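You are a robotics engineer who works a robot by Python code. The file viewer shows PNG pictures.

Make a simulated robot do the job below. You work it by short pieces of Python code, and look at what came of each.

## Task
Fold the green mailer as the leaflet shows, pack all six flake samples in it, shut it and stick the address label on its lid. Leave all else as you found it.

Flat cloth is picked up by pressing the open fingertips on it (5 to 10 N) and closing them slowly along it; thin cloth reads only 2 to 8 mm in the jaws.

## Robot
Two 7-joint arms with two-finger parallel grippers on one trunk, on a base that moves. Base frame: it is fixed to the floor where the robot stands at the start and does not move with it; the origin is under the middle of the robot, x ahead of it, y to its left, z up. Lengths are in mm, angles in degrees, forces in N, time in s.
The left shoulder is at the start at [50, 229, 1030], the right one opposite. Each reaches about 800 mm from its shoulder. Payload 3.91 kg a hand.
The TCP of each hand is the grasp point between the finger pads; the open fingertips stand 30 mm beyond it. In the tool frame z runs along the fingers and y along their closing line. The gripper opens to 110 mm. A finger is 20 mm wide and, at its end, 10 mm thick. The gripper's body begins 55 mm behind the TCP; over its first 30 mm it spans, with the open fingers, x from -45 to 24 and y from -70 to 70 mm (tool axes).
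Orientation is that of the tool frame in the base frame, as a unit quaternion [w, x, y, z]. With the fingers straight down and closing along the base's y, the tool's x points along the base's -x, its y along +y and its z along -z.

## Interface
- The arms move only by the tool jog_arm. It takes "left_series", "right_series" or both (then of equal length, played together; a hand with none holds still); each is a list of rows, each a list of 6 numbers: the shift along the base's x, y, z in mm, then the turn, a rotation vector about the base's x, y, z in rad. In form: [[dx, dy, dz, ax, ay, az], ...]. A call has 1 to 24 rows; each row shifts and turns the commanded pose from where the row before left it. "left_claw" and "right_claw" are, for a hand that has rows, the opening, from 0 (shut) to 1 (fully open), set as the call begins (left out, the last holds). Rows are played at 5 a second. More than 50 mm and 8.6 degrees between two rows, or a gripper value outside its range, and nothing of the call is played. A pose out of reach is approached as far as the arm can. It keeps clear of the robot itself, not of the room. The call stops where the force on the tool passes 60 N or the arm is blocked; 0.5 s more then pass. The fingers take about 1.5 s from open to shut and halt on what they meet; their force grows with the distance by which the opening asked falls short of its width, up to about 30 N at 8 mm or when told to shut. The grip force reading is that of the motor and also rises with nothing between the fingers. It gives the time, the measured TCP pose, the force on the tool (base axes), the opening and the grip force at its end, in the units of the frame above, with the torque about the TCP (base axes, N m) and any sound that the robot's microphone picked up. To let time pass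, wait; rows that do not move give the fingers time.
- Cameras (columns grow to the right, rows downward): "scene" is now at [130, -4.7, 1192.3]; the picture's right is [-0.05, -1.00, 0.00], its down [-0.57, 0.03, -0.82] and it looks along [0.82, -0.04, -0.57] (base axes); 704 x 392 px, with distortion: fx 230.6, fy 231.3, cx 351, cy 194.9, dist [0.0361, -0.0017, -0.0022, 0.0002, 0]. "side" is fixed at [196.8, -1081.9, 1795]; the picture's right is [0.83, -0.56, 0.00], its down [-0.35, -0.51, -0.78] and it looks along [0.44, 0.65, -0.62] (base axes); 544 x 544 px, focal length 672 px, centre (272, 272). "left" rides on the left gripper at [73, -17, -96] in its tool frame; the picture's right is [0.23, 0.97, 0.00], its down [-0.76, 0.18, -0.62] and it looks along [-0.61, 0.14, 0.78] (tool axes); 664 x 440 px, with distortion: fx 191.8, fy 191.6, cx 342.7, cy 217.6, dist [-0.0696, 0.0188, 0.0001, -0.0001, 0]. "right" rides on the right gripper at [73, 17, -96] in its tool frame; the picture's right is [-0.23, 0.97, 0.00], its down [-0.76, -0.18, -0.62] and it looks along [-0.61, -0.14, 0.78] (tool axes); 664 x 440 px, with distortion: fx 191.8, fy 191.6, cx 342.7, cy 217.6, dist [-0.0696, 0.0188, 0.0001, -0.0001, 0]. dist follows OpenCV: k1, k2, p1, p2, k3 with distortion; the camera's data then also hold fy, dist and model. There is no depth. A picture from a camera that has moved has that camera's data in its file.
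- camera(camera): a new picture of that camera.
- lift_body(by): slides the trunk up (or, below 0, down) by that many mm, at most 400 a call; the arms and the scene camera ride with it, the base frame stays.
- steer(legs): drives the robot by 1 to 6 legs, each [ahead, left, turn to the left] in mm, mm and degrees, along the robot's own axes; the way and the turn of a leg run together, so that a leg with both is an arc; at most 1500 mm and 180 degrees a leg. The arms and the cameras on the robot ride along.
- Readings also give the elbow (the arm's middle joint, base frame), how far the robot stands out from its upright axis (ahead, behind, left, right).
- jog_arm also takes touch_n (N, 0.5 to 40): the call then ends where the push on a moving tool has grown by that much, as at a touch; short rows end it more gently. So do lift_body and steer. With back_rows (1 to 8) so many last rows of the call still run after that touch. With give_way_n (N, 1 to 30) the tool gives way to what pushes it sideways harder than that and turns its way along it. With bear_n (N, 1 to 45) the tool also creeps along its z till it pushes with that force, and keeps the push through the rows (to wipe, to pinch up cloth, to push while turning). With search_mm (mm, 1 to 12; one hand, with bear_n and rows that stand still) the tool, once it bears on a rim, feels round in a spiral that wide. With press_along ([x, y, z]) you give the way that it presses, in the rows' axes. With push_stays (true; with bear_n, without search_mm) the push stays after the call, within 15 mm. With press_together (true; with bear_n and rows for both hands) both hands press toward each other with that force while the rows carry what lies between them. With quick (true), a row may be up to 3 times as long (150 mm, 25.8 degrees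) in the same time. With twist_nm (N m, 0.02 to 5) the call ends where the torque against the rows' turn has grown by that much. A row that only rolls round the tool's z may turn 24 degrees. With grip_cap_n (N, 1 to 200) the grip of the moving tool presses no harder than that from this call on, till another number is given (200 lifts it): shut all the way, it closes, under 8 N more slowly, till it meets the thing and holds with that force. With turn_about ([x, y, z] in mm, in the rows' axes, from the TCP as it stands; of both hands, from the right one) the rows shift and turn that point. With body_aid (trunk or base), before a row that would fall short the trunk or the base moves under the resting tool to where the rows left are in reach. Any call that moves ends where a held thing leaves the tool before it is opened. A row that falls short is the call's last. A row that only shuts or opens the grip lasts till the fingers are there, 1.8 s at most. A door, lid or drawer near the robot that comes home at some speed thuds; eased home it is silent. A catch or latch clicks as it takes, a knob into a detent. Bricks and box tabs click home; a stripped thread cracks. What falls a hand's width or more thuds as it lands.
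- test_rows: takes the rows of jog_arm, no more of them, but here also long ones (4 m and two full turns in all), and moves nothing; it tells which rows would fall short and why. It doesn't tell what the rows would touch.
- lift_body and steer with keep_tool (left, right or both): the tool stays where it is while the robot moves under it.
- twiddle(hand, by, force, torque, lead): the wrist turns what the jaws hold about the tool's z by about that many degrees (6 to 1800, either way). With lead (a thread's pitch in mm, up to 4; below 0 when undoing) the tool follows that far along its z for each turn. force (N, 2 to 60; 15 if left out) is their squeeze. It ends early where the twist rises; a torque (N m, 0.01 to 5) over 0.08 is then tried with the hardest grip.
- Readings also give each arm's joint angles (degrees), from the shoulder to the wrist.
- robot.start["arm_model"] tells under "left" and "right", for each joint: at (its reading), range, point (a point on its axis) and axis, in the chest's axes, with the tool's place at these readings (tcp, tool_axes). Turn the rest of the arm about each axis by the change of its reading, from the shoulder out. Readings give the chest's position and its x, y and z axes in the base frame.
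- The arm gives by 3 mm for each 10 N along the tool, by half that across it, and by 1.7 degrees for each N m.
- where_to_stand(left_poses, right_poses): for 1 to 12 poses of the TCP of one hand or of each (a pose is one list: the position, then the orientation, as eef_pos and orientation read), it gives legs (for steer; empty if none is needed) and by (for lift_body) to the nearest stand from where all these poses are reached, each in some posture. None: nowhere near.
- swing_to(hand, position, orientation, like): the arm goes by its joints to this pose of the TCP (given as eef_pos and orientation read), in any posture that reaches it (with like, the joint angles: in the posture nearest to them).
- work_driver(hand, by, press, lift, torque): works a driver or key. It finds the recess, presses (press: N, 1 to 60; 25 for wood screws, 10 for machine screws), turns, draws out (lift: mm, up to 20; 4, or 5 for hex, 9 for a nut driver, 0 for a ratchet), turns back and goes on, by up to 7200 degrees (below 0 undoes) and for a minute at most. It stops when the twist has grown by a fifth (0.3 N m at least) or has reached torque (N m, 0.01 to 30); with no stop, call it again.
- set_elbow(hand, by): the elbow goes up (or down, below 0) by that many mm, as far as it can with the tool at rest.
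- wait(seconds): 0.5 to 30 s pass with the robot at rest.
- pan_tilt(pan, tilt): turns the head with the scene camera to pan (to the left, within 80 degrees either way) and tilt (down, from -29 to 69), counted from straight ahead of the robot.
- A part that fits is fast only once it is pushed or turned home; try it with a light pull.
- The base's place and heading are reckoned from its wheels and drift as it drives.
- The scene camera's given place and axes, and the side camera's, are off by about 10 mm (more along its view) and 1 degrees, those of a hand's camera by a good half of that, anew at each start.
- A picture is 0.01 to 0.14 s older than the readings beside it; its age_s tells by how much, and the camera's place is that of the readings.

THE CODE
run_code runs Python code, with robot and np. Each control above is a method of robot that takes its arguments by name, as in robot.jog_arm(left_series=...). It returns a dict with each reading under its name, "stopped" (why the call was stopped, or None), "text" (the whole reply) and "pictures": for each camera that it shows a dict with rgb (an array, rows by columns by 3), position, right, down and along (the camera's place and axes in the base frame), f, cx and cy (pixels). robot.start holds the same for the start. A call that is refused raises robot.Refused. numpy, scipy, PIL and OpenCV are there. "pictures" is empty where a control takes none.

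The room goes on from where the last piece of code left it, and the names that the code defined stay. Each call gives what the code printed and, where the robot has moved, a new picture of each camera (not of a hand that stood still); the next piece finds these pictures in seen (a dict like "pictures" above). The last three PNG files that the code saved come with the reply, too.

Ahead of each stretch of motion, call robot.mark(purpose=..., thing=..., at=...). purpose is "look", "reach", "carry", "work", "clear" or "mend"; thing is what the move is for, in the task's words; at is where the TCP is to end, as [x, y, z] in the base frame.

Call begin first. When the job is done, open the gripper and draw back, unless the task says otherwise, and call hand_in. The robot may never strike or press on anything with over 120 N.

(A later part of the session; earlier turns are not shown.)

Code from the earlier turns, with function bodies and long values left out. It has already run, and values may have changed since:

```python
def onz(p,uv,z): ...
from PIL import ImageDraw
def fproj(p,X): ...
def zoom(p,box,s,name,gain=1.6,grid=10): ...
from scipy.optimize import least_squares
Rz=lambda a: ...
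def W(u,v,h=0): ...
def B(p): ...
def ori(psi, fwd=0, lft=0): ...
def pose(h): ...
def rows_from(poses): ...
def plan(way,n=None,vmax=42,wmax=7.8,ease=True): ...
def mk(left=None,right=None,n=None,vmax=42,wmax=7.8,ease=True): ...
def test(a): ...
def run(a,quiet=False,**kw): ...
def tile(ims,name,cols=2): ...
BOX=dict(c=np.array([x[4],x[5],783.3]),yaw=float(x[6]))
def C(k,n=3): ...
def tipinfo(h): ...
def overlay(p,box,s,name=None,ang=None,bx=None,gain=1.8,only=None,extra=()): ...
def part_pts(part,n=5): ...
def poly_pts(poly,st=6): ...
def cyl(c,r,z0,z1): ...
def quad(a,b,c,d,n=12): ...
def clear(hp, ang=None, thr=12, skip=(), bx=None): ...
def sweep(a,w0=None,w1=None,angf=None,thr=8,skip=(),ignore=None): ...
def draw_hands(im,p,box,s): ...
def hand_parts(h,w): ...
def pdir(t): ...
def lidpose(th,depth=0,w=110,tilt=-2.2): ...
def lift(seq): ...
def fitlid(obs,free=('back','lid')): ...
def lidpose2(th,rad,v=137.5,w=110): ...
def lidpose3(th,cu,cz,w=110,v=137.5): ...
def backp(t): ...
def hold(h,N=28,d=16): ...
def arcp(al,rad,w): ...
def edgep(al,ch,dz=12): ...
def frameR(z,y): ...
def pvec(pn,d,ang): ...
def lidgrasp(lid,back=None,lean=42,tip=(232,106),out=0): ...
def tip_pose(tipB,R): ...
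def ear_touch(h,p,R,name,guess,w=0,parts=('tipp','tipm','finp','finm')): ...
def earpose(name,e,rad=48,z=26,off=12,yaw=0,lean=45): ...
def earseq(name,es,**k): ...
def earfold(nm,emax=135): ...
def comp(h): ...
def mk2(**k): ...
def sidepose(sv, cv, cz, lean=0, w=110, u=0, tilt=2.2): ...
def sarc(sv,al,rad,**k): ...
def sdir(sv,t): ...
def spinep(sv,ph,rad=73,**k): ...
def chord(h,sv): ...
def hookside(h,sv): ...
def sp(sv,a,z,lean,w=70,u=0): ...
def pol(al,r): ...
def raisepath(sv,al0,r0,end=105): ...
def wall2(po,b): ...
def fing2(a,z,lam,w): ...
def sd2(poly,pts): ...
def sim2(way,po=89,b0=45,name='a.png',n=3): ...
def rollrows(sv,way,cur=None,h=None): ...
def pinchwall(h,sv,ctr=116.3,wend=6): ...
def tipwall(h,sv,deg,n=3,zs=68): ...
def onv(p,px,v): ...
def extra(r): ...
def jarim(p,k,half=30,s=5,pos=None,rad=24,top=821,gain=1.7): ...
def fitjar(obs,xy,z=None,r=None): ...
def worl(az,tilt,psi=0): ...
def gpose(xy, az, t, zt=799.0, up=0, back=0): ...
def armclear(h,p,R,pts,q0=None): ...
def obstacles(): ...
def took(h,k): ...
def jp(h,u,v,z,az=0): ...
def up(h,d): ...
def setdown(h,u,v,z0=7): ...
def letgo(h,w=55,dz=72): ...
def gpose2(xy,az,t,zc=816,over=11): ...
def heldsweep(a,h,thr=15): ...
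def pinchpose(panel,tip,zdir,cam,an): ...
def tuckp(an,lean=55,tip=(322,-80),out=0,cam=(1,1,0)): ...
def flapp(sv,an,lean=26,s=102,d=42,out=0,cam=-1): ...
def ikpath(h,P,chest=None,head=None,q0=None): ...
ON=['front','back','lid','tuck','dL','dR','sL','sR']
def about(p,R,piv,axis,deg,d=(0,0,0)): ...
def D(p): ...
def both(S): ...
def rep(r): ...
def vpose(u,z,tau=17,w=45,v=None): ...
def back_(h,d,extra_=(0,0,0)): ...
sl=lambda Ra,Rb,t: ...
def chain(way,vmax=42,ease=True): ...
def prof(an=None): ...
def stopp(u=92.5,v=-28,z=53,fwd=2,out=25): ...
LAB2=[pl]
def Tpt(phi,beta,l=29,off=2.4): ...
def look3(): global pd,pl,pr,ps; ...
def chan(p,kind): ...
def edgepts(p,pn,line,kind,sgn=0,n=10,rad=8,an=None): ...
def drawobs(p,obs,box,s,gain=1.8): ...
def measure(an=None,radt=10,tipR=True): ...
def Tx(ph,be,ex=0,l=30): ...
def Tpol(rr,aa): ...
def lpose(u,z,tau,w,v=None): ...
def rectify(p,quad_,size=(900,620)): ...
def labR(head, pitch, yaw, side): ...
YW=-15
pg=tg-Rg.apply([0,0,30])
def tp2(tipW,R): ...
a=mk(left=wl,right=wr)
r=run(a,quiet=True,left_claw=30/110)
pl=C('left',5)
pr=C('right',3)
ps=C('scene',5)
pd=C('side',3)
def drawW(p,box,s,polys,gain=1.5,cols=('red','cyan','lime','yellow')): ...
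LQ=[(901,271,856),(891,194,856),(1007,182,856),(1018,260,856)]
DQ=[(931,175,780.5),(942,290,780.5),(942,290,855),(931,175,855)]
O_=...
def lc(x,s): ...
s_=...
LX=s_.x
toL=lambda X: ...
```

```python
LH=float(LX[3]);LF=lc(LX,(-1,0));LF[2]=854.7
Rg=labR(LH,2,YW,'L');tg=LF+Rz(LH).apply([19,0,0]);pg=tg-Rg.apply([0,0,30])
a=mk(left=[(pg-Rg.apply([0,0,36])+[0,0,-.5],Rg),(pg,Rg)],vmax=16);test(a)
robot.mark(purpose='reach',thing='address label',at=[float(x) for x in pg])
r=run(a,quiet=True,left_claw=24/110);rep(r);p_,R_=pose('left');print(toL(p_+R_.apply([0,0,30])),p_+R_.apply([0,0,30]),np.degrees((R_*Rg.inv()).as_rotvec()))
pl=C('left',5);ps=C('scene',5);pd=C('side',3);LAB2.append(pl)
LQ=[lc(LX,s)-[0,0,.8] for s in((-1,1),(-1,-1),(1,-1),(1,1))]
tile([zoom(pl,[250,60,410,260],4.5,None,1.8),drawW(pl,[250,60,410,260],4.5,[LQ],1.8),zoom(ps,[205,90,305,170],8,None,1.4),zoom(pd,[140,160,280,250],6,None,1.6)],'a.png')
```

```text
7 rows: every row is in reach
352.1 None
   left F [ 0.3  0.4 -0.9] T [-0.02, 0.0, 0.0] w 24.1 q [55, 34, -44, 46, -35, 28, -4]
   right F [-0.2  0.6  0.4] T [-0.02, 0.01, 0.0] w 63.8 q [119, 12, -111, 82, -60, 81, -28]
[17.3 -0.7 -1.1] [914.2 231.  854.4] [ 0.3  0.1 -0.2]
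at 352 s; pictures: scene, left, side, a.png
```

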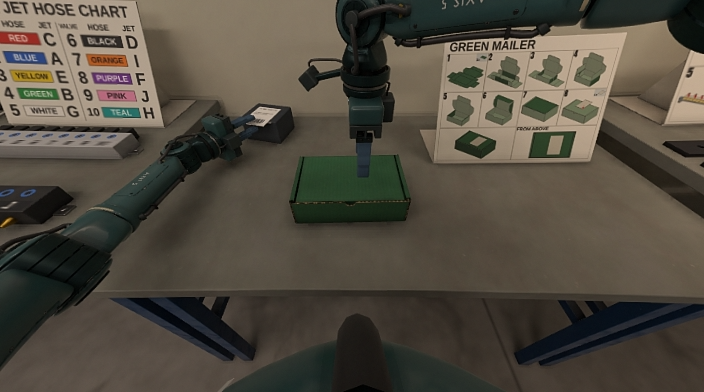

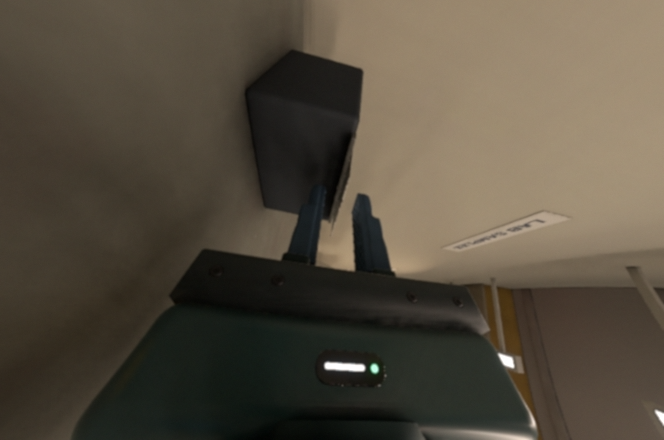

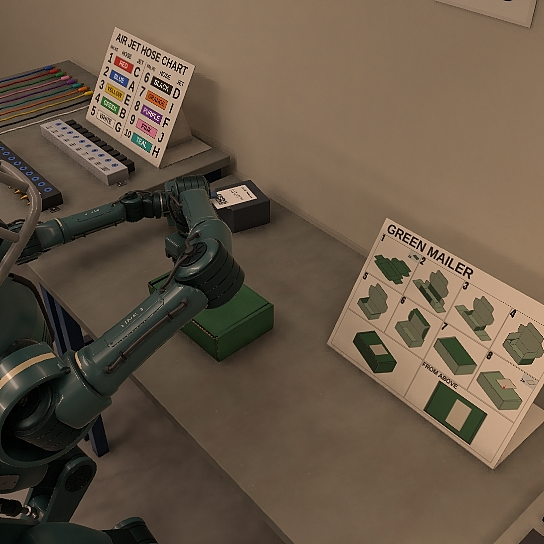

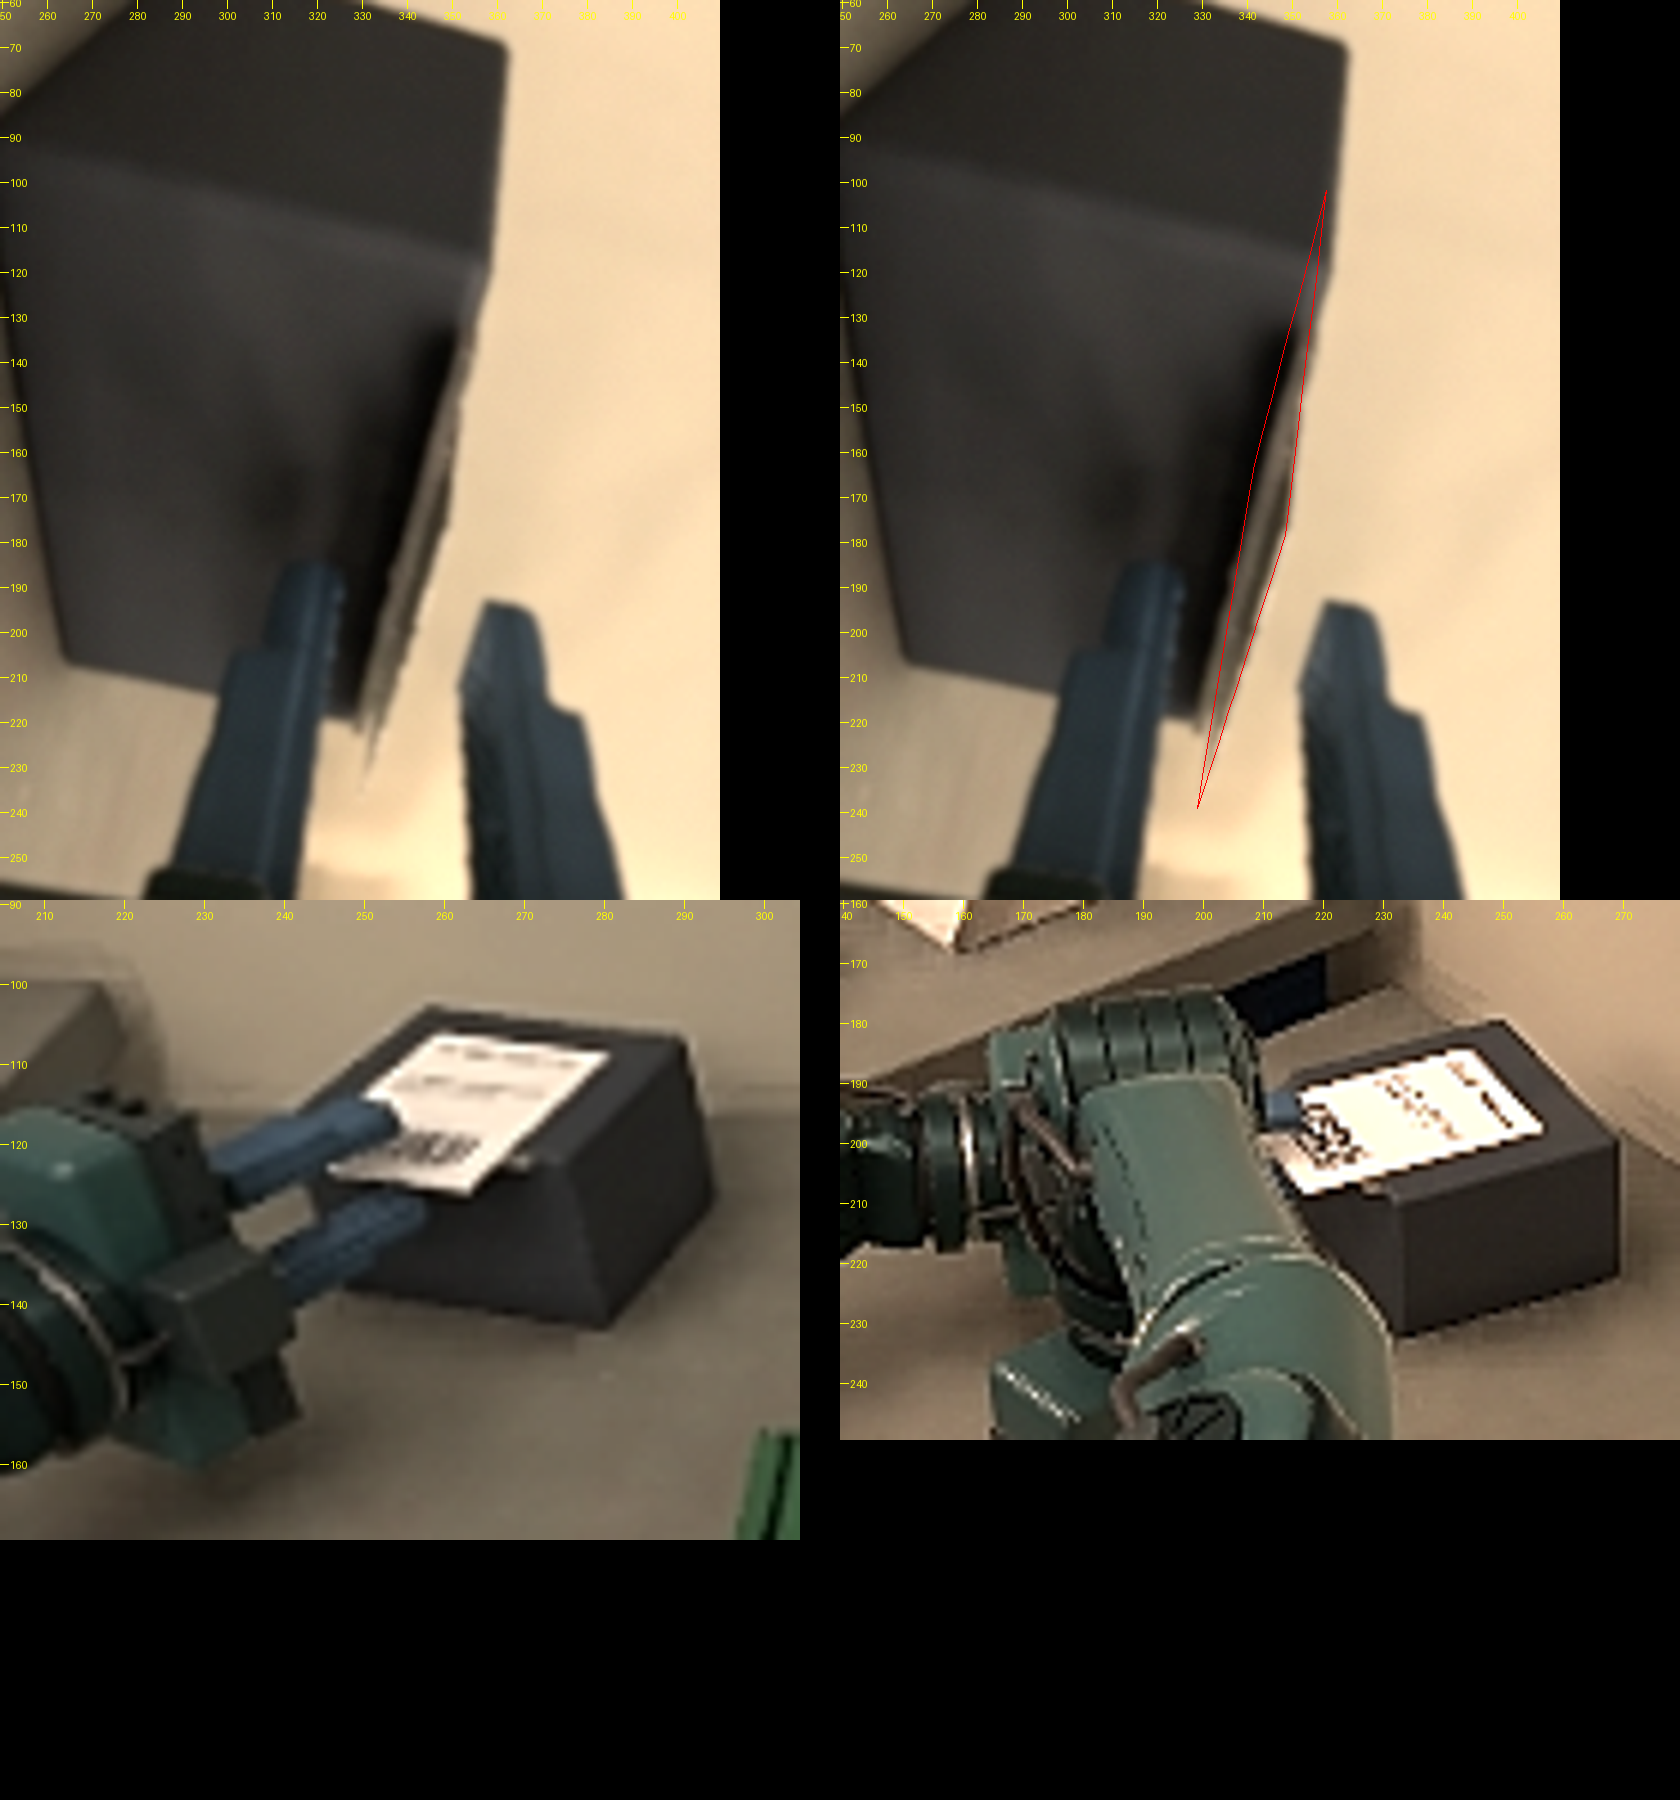

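```python
d_=Rz(LH).apply([2.5,0,0])+[0,0,.3]
robot.mark(purpose='reach',thing='address label',at=[float(x) for x in pose('left')[0]+d_])
r=run({'left_series':[[*map(float,d_),0,0,0],[0]*6,[0]*6]},quiet=True,left_claw=0.0);rep(r);p_,R_=pose('left');print(toL(p_+R_.apply([0,0,30])),[ (k,v) for k,v in r.items() if 'grip' in k and 'left' in k])
pl=C('left',5);ps=C('scene',5);pd=C('side',3)
tile([zoom(pl,[250,60,410,260],4.5,None,1.8),drawW(pl,[250,60,410,260],4.5,[LQ],1.8),drawW(ps,[205,90,305,170],8,[LQ],1.4),zoom(pd,[140,160,280,250],6,None,1.6)],'a.png')
```

```text
353.2 None
   left F [ 0.1 -0.7  0.6] T [-0.1, -0.1, -0.03] w 0.4 q [55, 33, -44, 45, -35, 28, -4]
   right F [-0.4 -0.5  0.4] T [0.01, -0.04, 0.02] w 63.8 q [119, 12, -111, 82, -60, 81, -28]
[21.6  0.6  0.3] [('left_gripper_width', 0.4)]
at 353 s; pictures: scene, left, side, a.png
```

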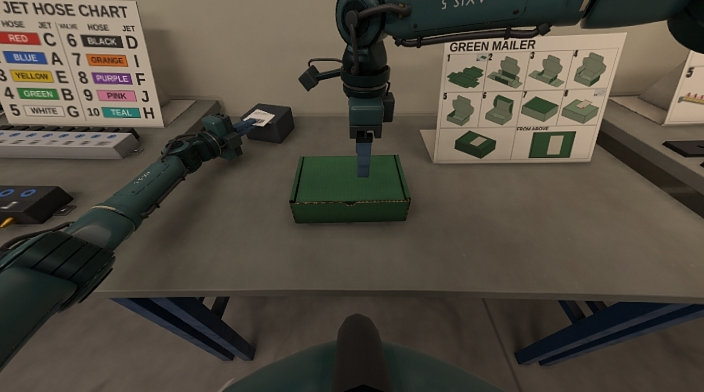

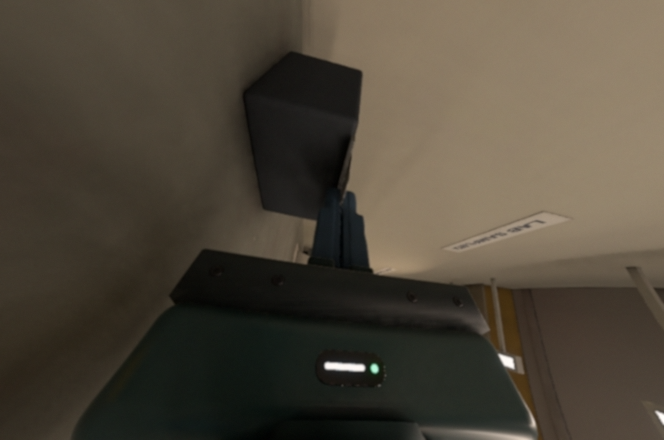

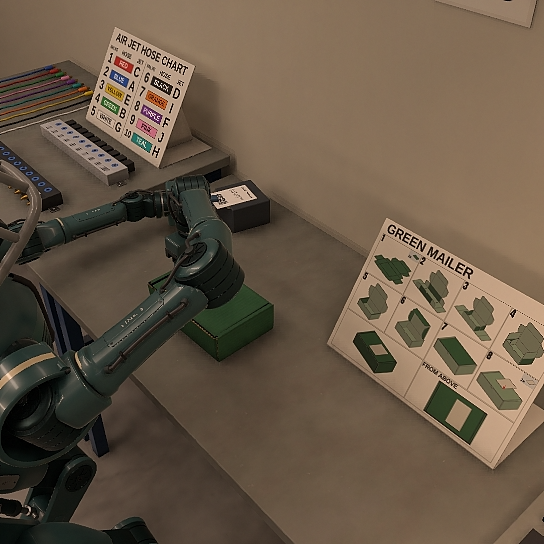

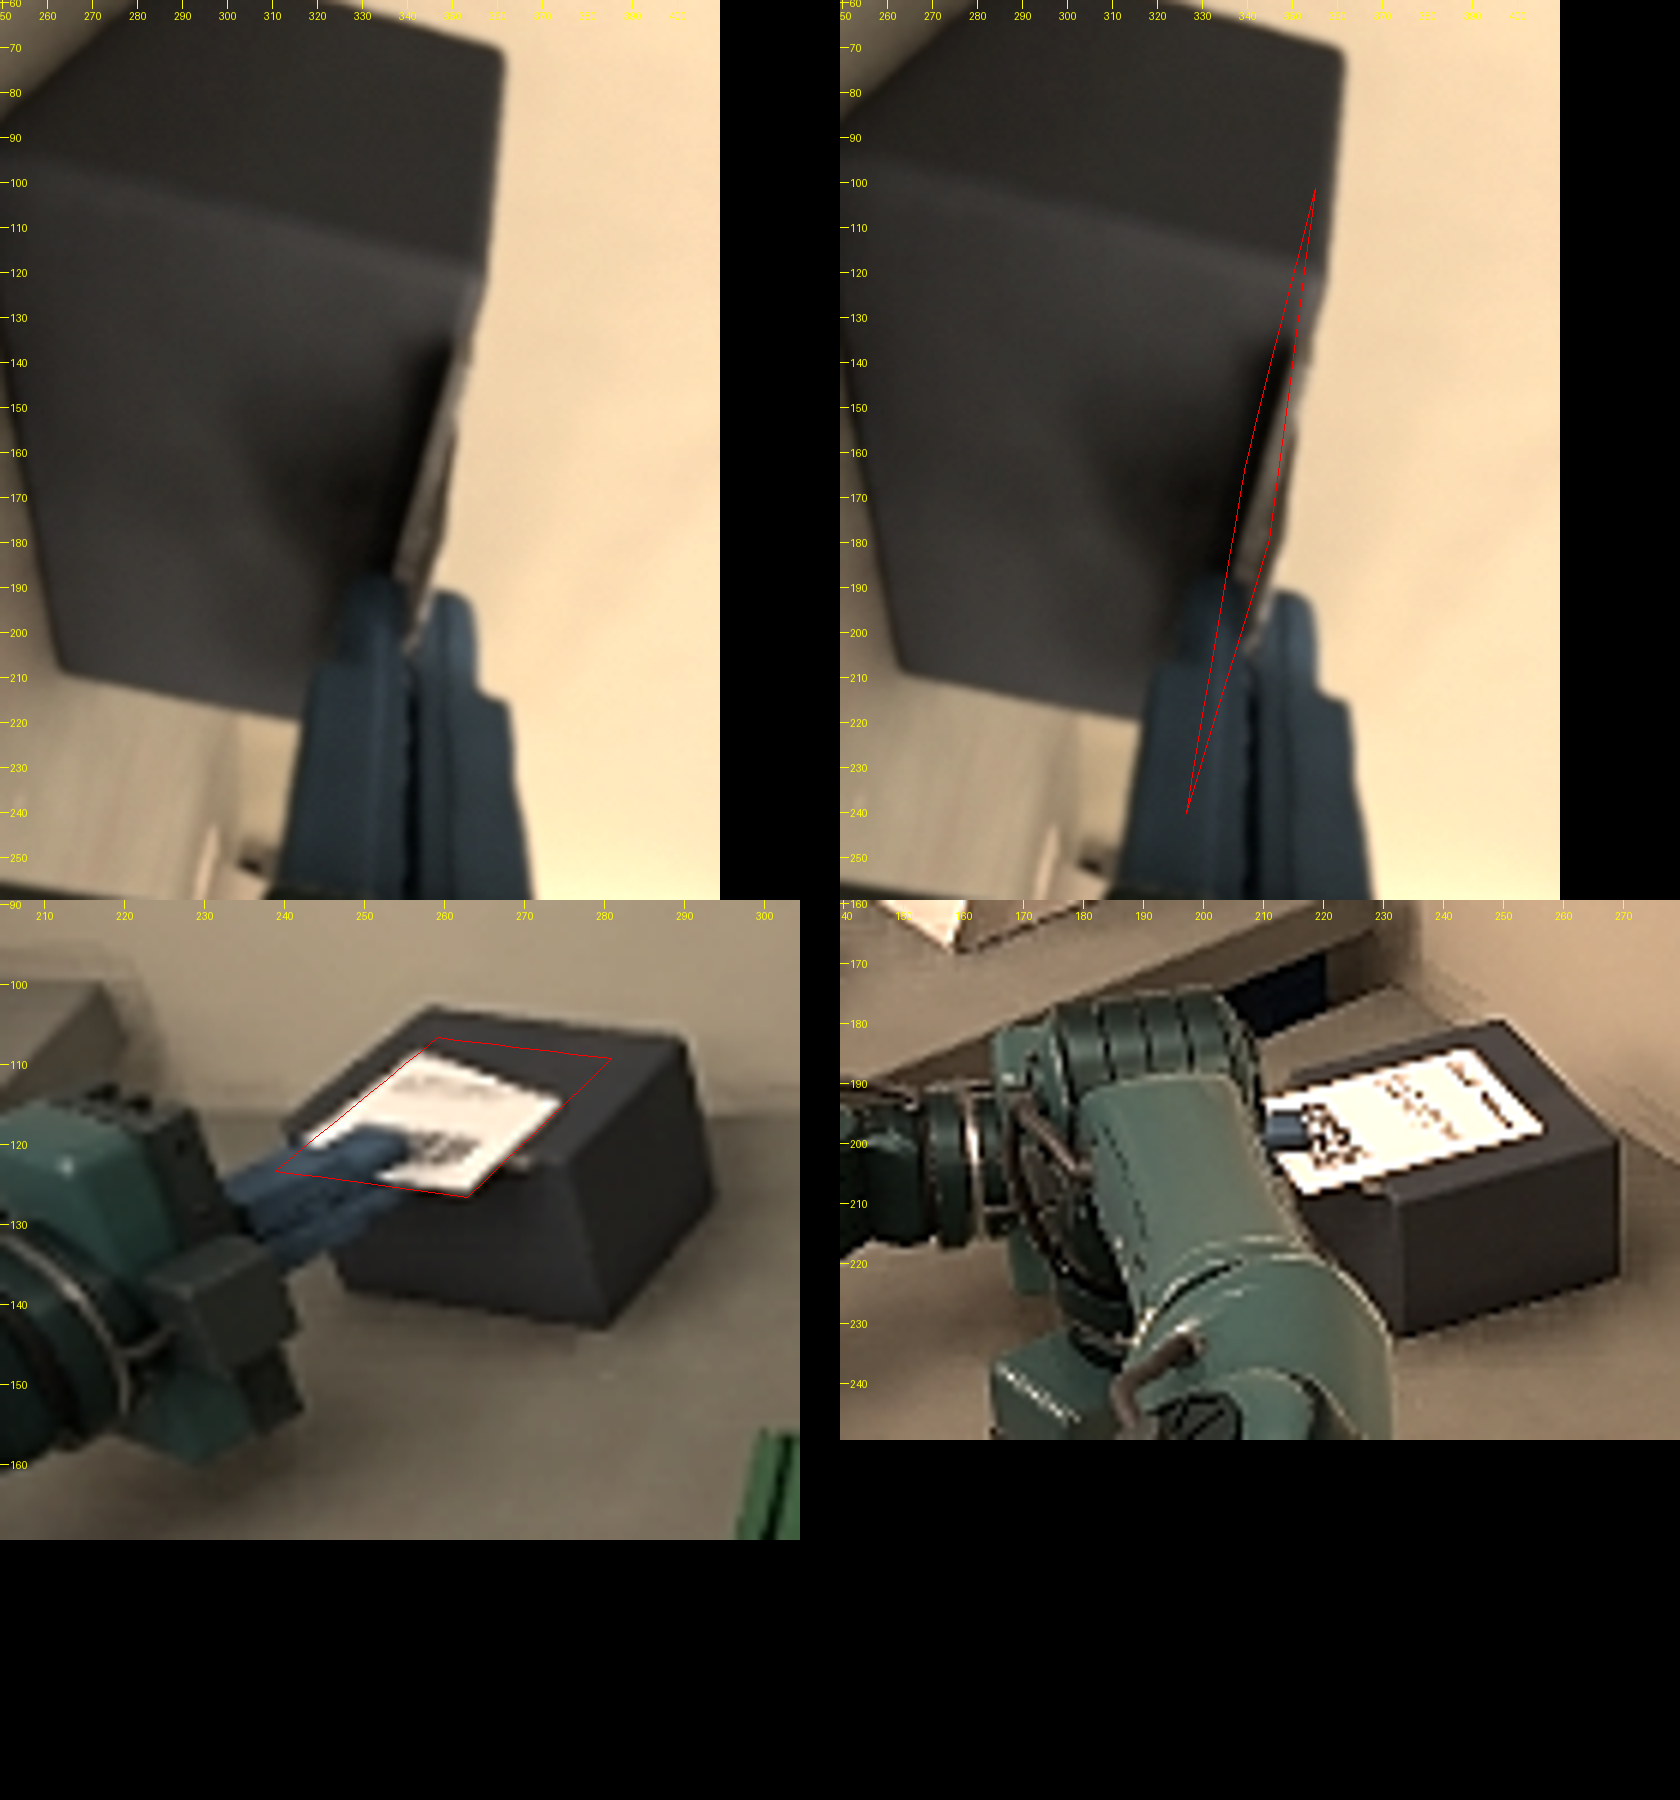

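```python
pG,RG=pose('left');tG=pG+RG.apply([0,0,30]);GR=toL(tG)
Xl=Rz(LH).apply([1,0,0]);Yl=Rz(LH).apply([0,1,0])
def peel(back,upz,dp):
    p_,R_=about(pG,RG,tG,Yl,-dp);return p_-back*Xl+[0,0,upz],R_
ps1=[(pG,RG),peel(1.5,1.2,1.5),peel(5,4,2.5),peel(10,8,3),peel(16,13,3),peel(22,18,3)]
a={'left_series':rows_from(ps1)}
robot.mark(purpose='carry',thing='address label',at=[float(x) for x in ps1[-1][0]])
r=run(a,quiet=True,touch_n=12);rep(r);p_,R_=pose('left');print(toL(p_+R_.apply([0,0,30])))
pl=C('left',5);ps=C('scene',5);pd=C('side',3)
def labQ(h=None):
    p_,R_=h or pose('left');return [p_+R_.apply(q) for q in LT]
# label corners in the tool frame (label plane = jaw plane)
Rl0=labR(LH,0,YW,'L');LT=[Rl0.inv().apply(Rz(LH).apply([(s[0]+1)*57.75-GR[0],s[1]*38.5-GR[1],0]))+[0,0,30] for s in((-1,1),(-1,-1),(1,-1),(1,1))]
tile([zoom(pl,[250,60,410,260],4.5,None,1.8),drawW(pl,[250,60,410,260],4.5,[labQ()],1.8),drawW(ps,[195,85,305,165],8,[labQ(),DQ],1.4),zoom(pd,[140,160,280,250],6,None,1.6)],'a.png')
```

```text
354.8 None
   left F [-0.1  0.3  0.1] T [0.04, -0.03, 0.0] w 0.0 q [50, 38, -41, 56, -33, 25, -4]
   right F [ 1.2 -0.2 -0.4] T [-0.01, 0.01, 0.04] w 63.8 q [119, 12, -111, 82, -60, 81, -28]
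[-3.8 -1.  16.7]
at 355 s; pictures: scene, left, side, a.png
```

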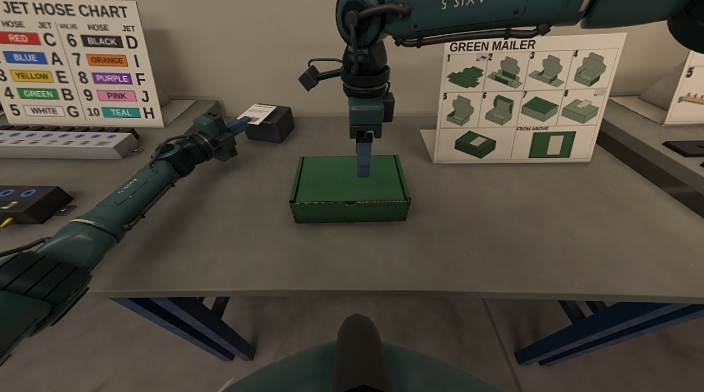

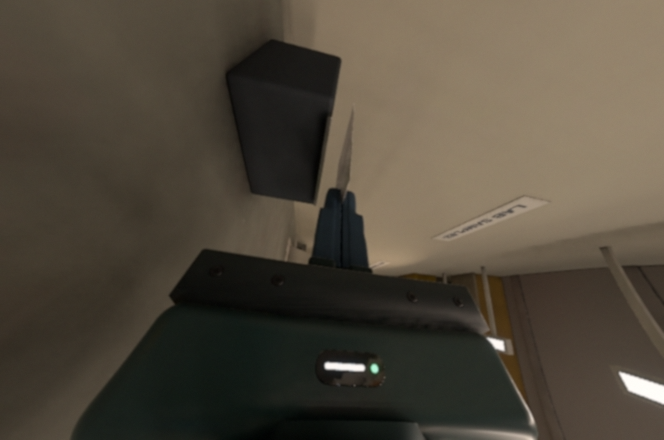

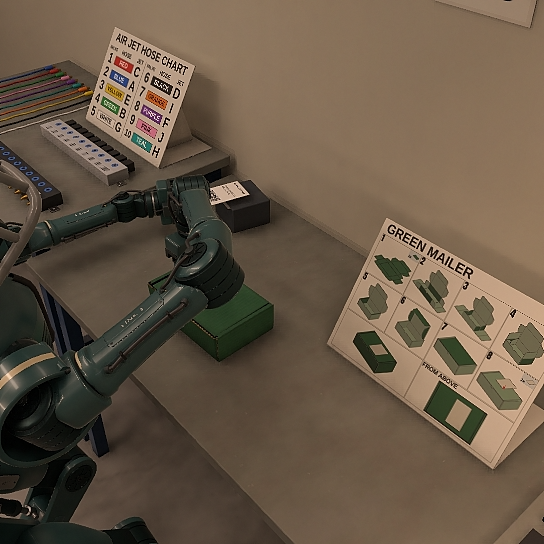

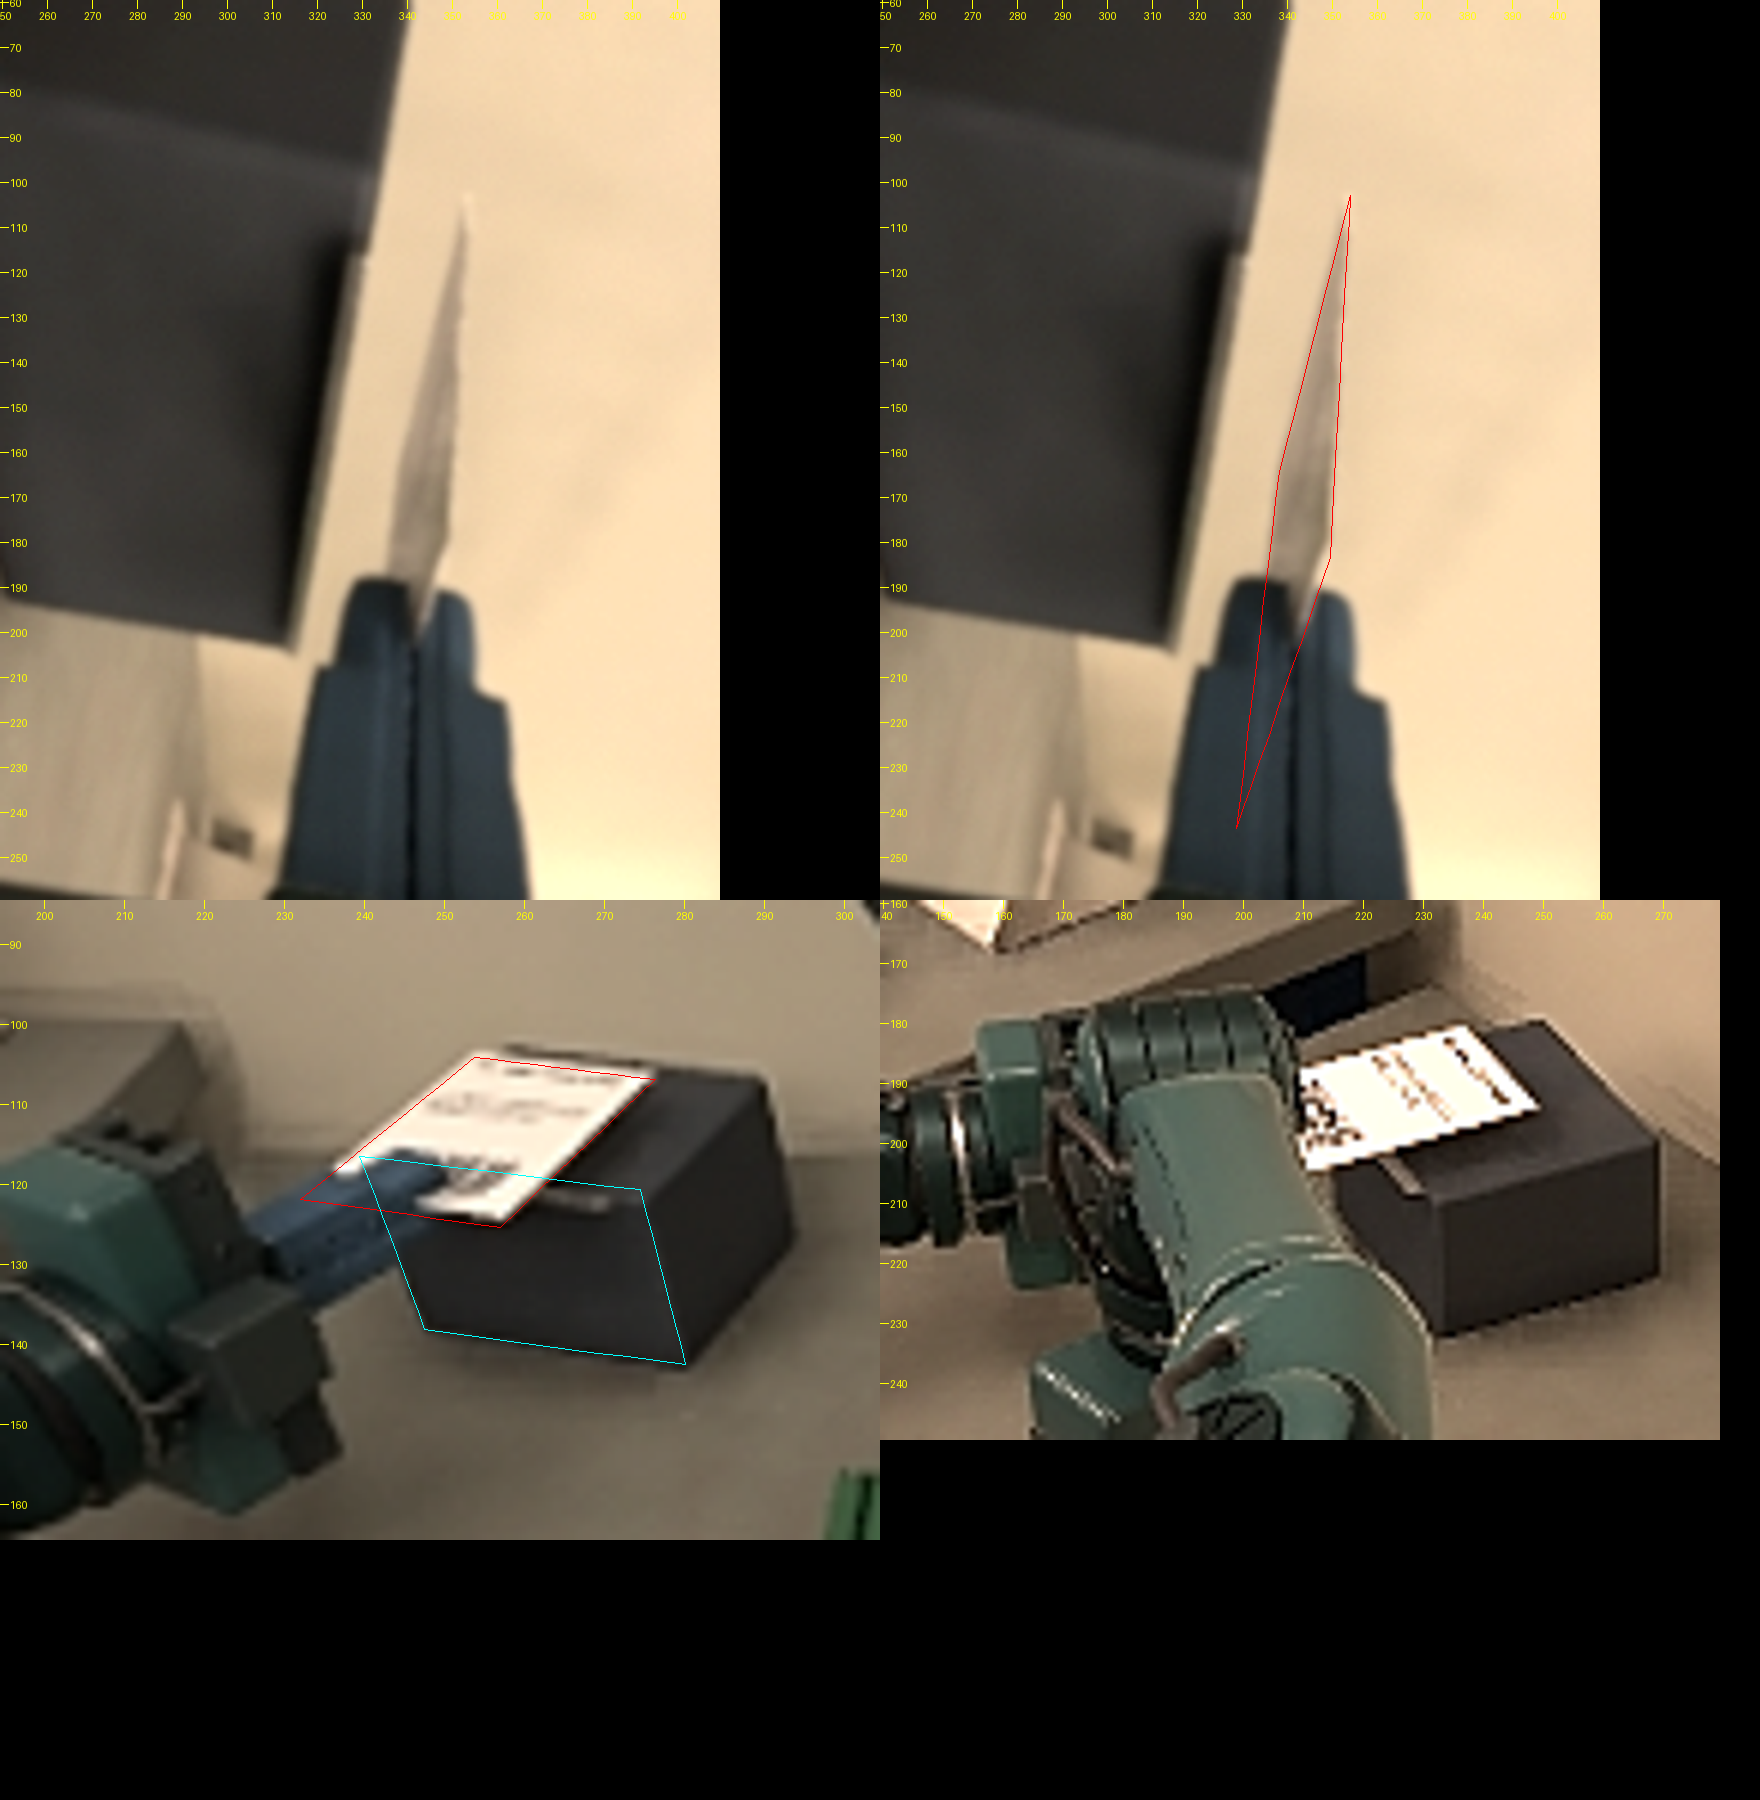

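```python
OV=19.5
LT=[Rl0.inv().apply(Rz(LH).apply([(s[0]+1)*57.75-OV,s[1]*38.5-GR[1],0]))+[0,0,30] for s in((-1,1),(-1,-1),(1,-1),(1,1))]
def labpose(u_far,v_c,z_far,pitch,dyaw=0):
    R=labR(BOX['yaw']+dyaw,pitch,YW,'L');far=(LT[2]+LT[3])/2
    return W(u_far,v_c,z_far)-R.apply(far),R
hov=labpose(57.5,-20.5,69+15,8);Rh=hov[1];p0_,R0_=pose('left')
wl=[tp2(W(120,250,108),sl(R0_,Rh,.25)),tp2(W(10,175,112),sl(R0_,Rh,.6)),tp2(W(-38,70,108),sl(R0_,Rh,.9)),hov]
rw=tip_pose((55,-20.5,118),ori(-90,8))
a=mk(left=wl,right=[rw]);test(a);sweep(a,w1={'right':0},thr=30)
print(B(hov[0]+Rh.apply([0,0,30])),[B(q) for q in labQ(hov)])
print(ikpath('left',plan([pose('left')]+wl,6)),ikpath('right',[rw]))
```

```text
13 rows: every row is in reach
clearance: [(11.8, 'l', 'tipm', 'disp', 'row0'), (20.2, 'l', 'tipp', 'disp', 'row0'), (20.5, 'l', 'finm', 'front', 'row13'), (21.4, 'l', 'finm', 'lid', 'row13'), (23.2, 'l', 'finm', 'tuck', 'row13'), (23.4, 'l', 'tipm', 'lid', 'row13'), (26.2, 'l', 'body', 'table', 'row0'), (26.9, 'l', 'finm', 'sL', 'row9'), (26.9, 'l', 'finm', 'iL', 'row9'), (28.2, 'l', 'finm', 'oL', 'row9'), (28.8, 'l', 'body', 'front', 'row8'), (29.0, 'l', 'body', 'eFL', 'row8'), (29.4, 'l', 'tipm', 'front', 'row13'), (29.4, 'l', 'tipm', 'tuck', 'row13')]
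[-37.6 -19.9  97.4] [array([-56.9,  18. , 100.1]), array([-56.9, -59. , 100.1]), array([ 57.5, -59. ,  84. ]), array([57.5, 18. , 84. ])]
[([50, 38, -41, 56, -33, 25, -4], 0.0), ([45, 48, -46, 77, -31, 11, 2], 0.0), ([40, 62, -53, 107, -23, -14, 2], 0.0), ([37, 63, -57, 129, -19, -38, -5], 0.0), ([38, 44, -65, 135, -21, -65, -17], 0.0), ([40, 27, -69, 129, -26, -75, -21], 0.0), ([40, 21, -71, 125, -28, -77, -22], 0.0)] [([113, 4, -114, 61, -66, 78, -39], 0.0)]
at 355 s; pictures: scene, side
```

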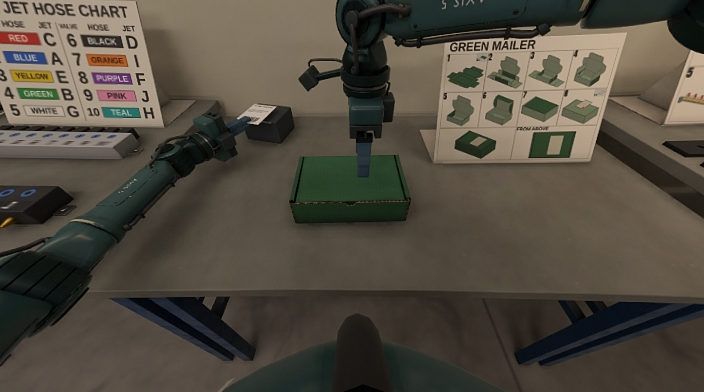

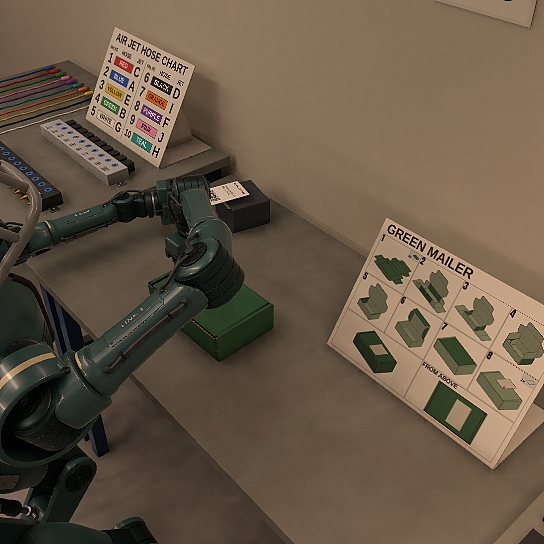

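```python
fin_=labpose(57.5,-20.5,69,8)
robot.mark(purpose='carry',thing='address label',at=[float(x) for x in fin_[0]])
a=mk(left=wl,right=[rw],vmax=38)
r=run(a,quiet=True,right_claw=0.0);rep(r);print(tipinfo('right'),tipinfo('left'),r['left_elbow']);print([B(q) for q in labQ()])
def look4():
    global pl,pr,ps,pd
    pl=C('left',5);pr=C('right',5);ps=C('scene',5);pd=C('side',3)
    tgt=[W(u_,v_,z_) for u_,v_,z_ in((-57.75,18,64.7),(-57.75,-59,64.7),(57.75,-59,68.8),(57.75,18,68.8))]
    lidq=[W(u_,v_,z_) for u_,v_,z_ in((-73,111,64.2),(-73,-111,64.2),(78,-111,69.4),(78,111,69.4))]
    tile([drawW(pl,[220,20,420,300],3.3,[labQ(),tgt,lidq],1.8),drawW(pr,[150,20,470,290],3,[labQ(),tgt,lidq],1.2),drawW(ps,[270,125,430,245],5.5,[labQ(),tgt,lidq],1.4),zoom(pd,[120,230,300,380],5,None,1.6)],'a.png')
look4()
```

```text
358.1 None
   left F [0.4 0.3 0.4] T [0.0, 0.01, 0.02] w 0.0 q [42, 22, -74, 125, -28, -78, -19]
   right F [-0.6  1.2  0.7] T [0.01, 0.01, -0.04] w 0.3 q [112, 4, -114, 61, -66, 78, -39]
[array([ 55.1, -20.7, 115.7]), array([ 55.4, -20.7, 115.7])] [array([-37.6, -19. ,  98.6]), array([-37.6, -19. ,  98.6])] [400.9, 200.2, 824.2]
[array([-57. ,  18.8, 101.1]), array([-56.8, -58.2, 101.2]), array([ 57.7, -58. ,  85.8]), array([57.5, 19. , 85.8])]
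at 358 s; pictures: scene, right, left, side, a.png
```

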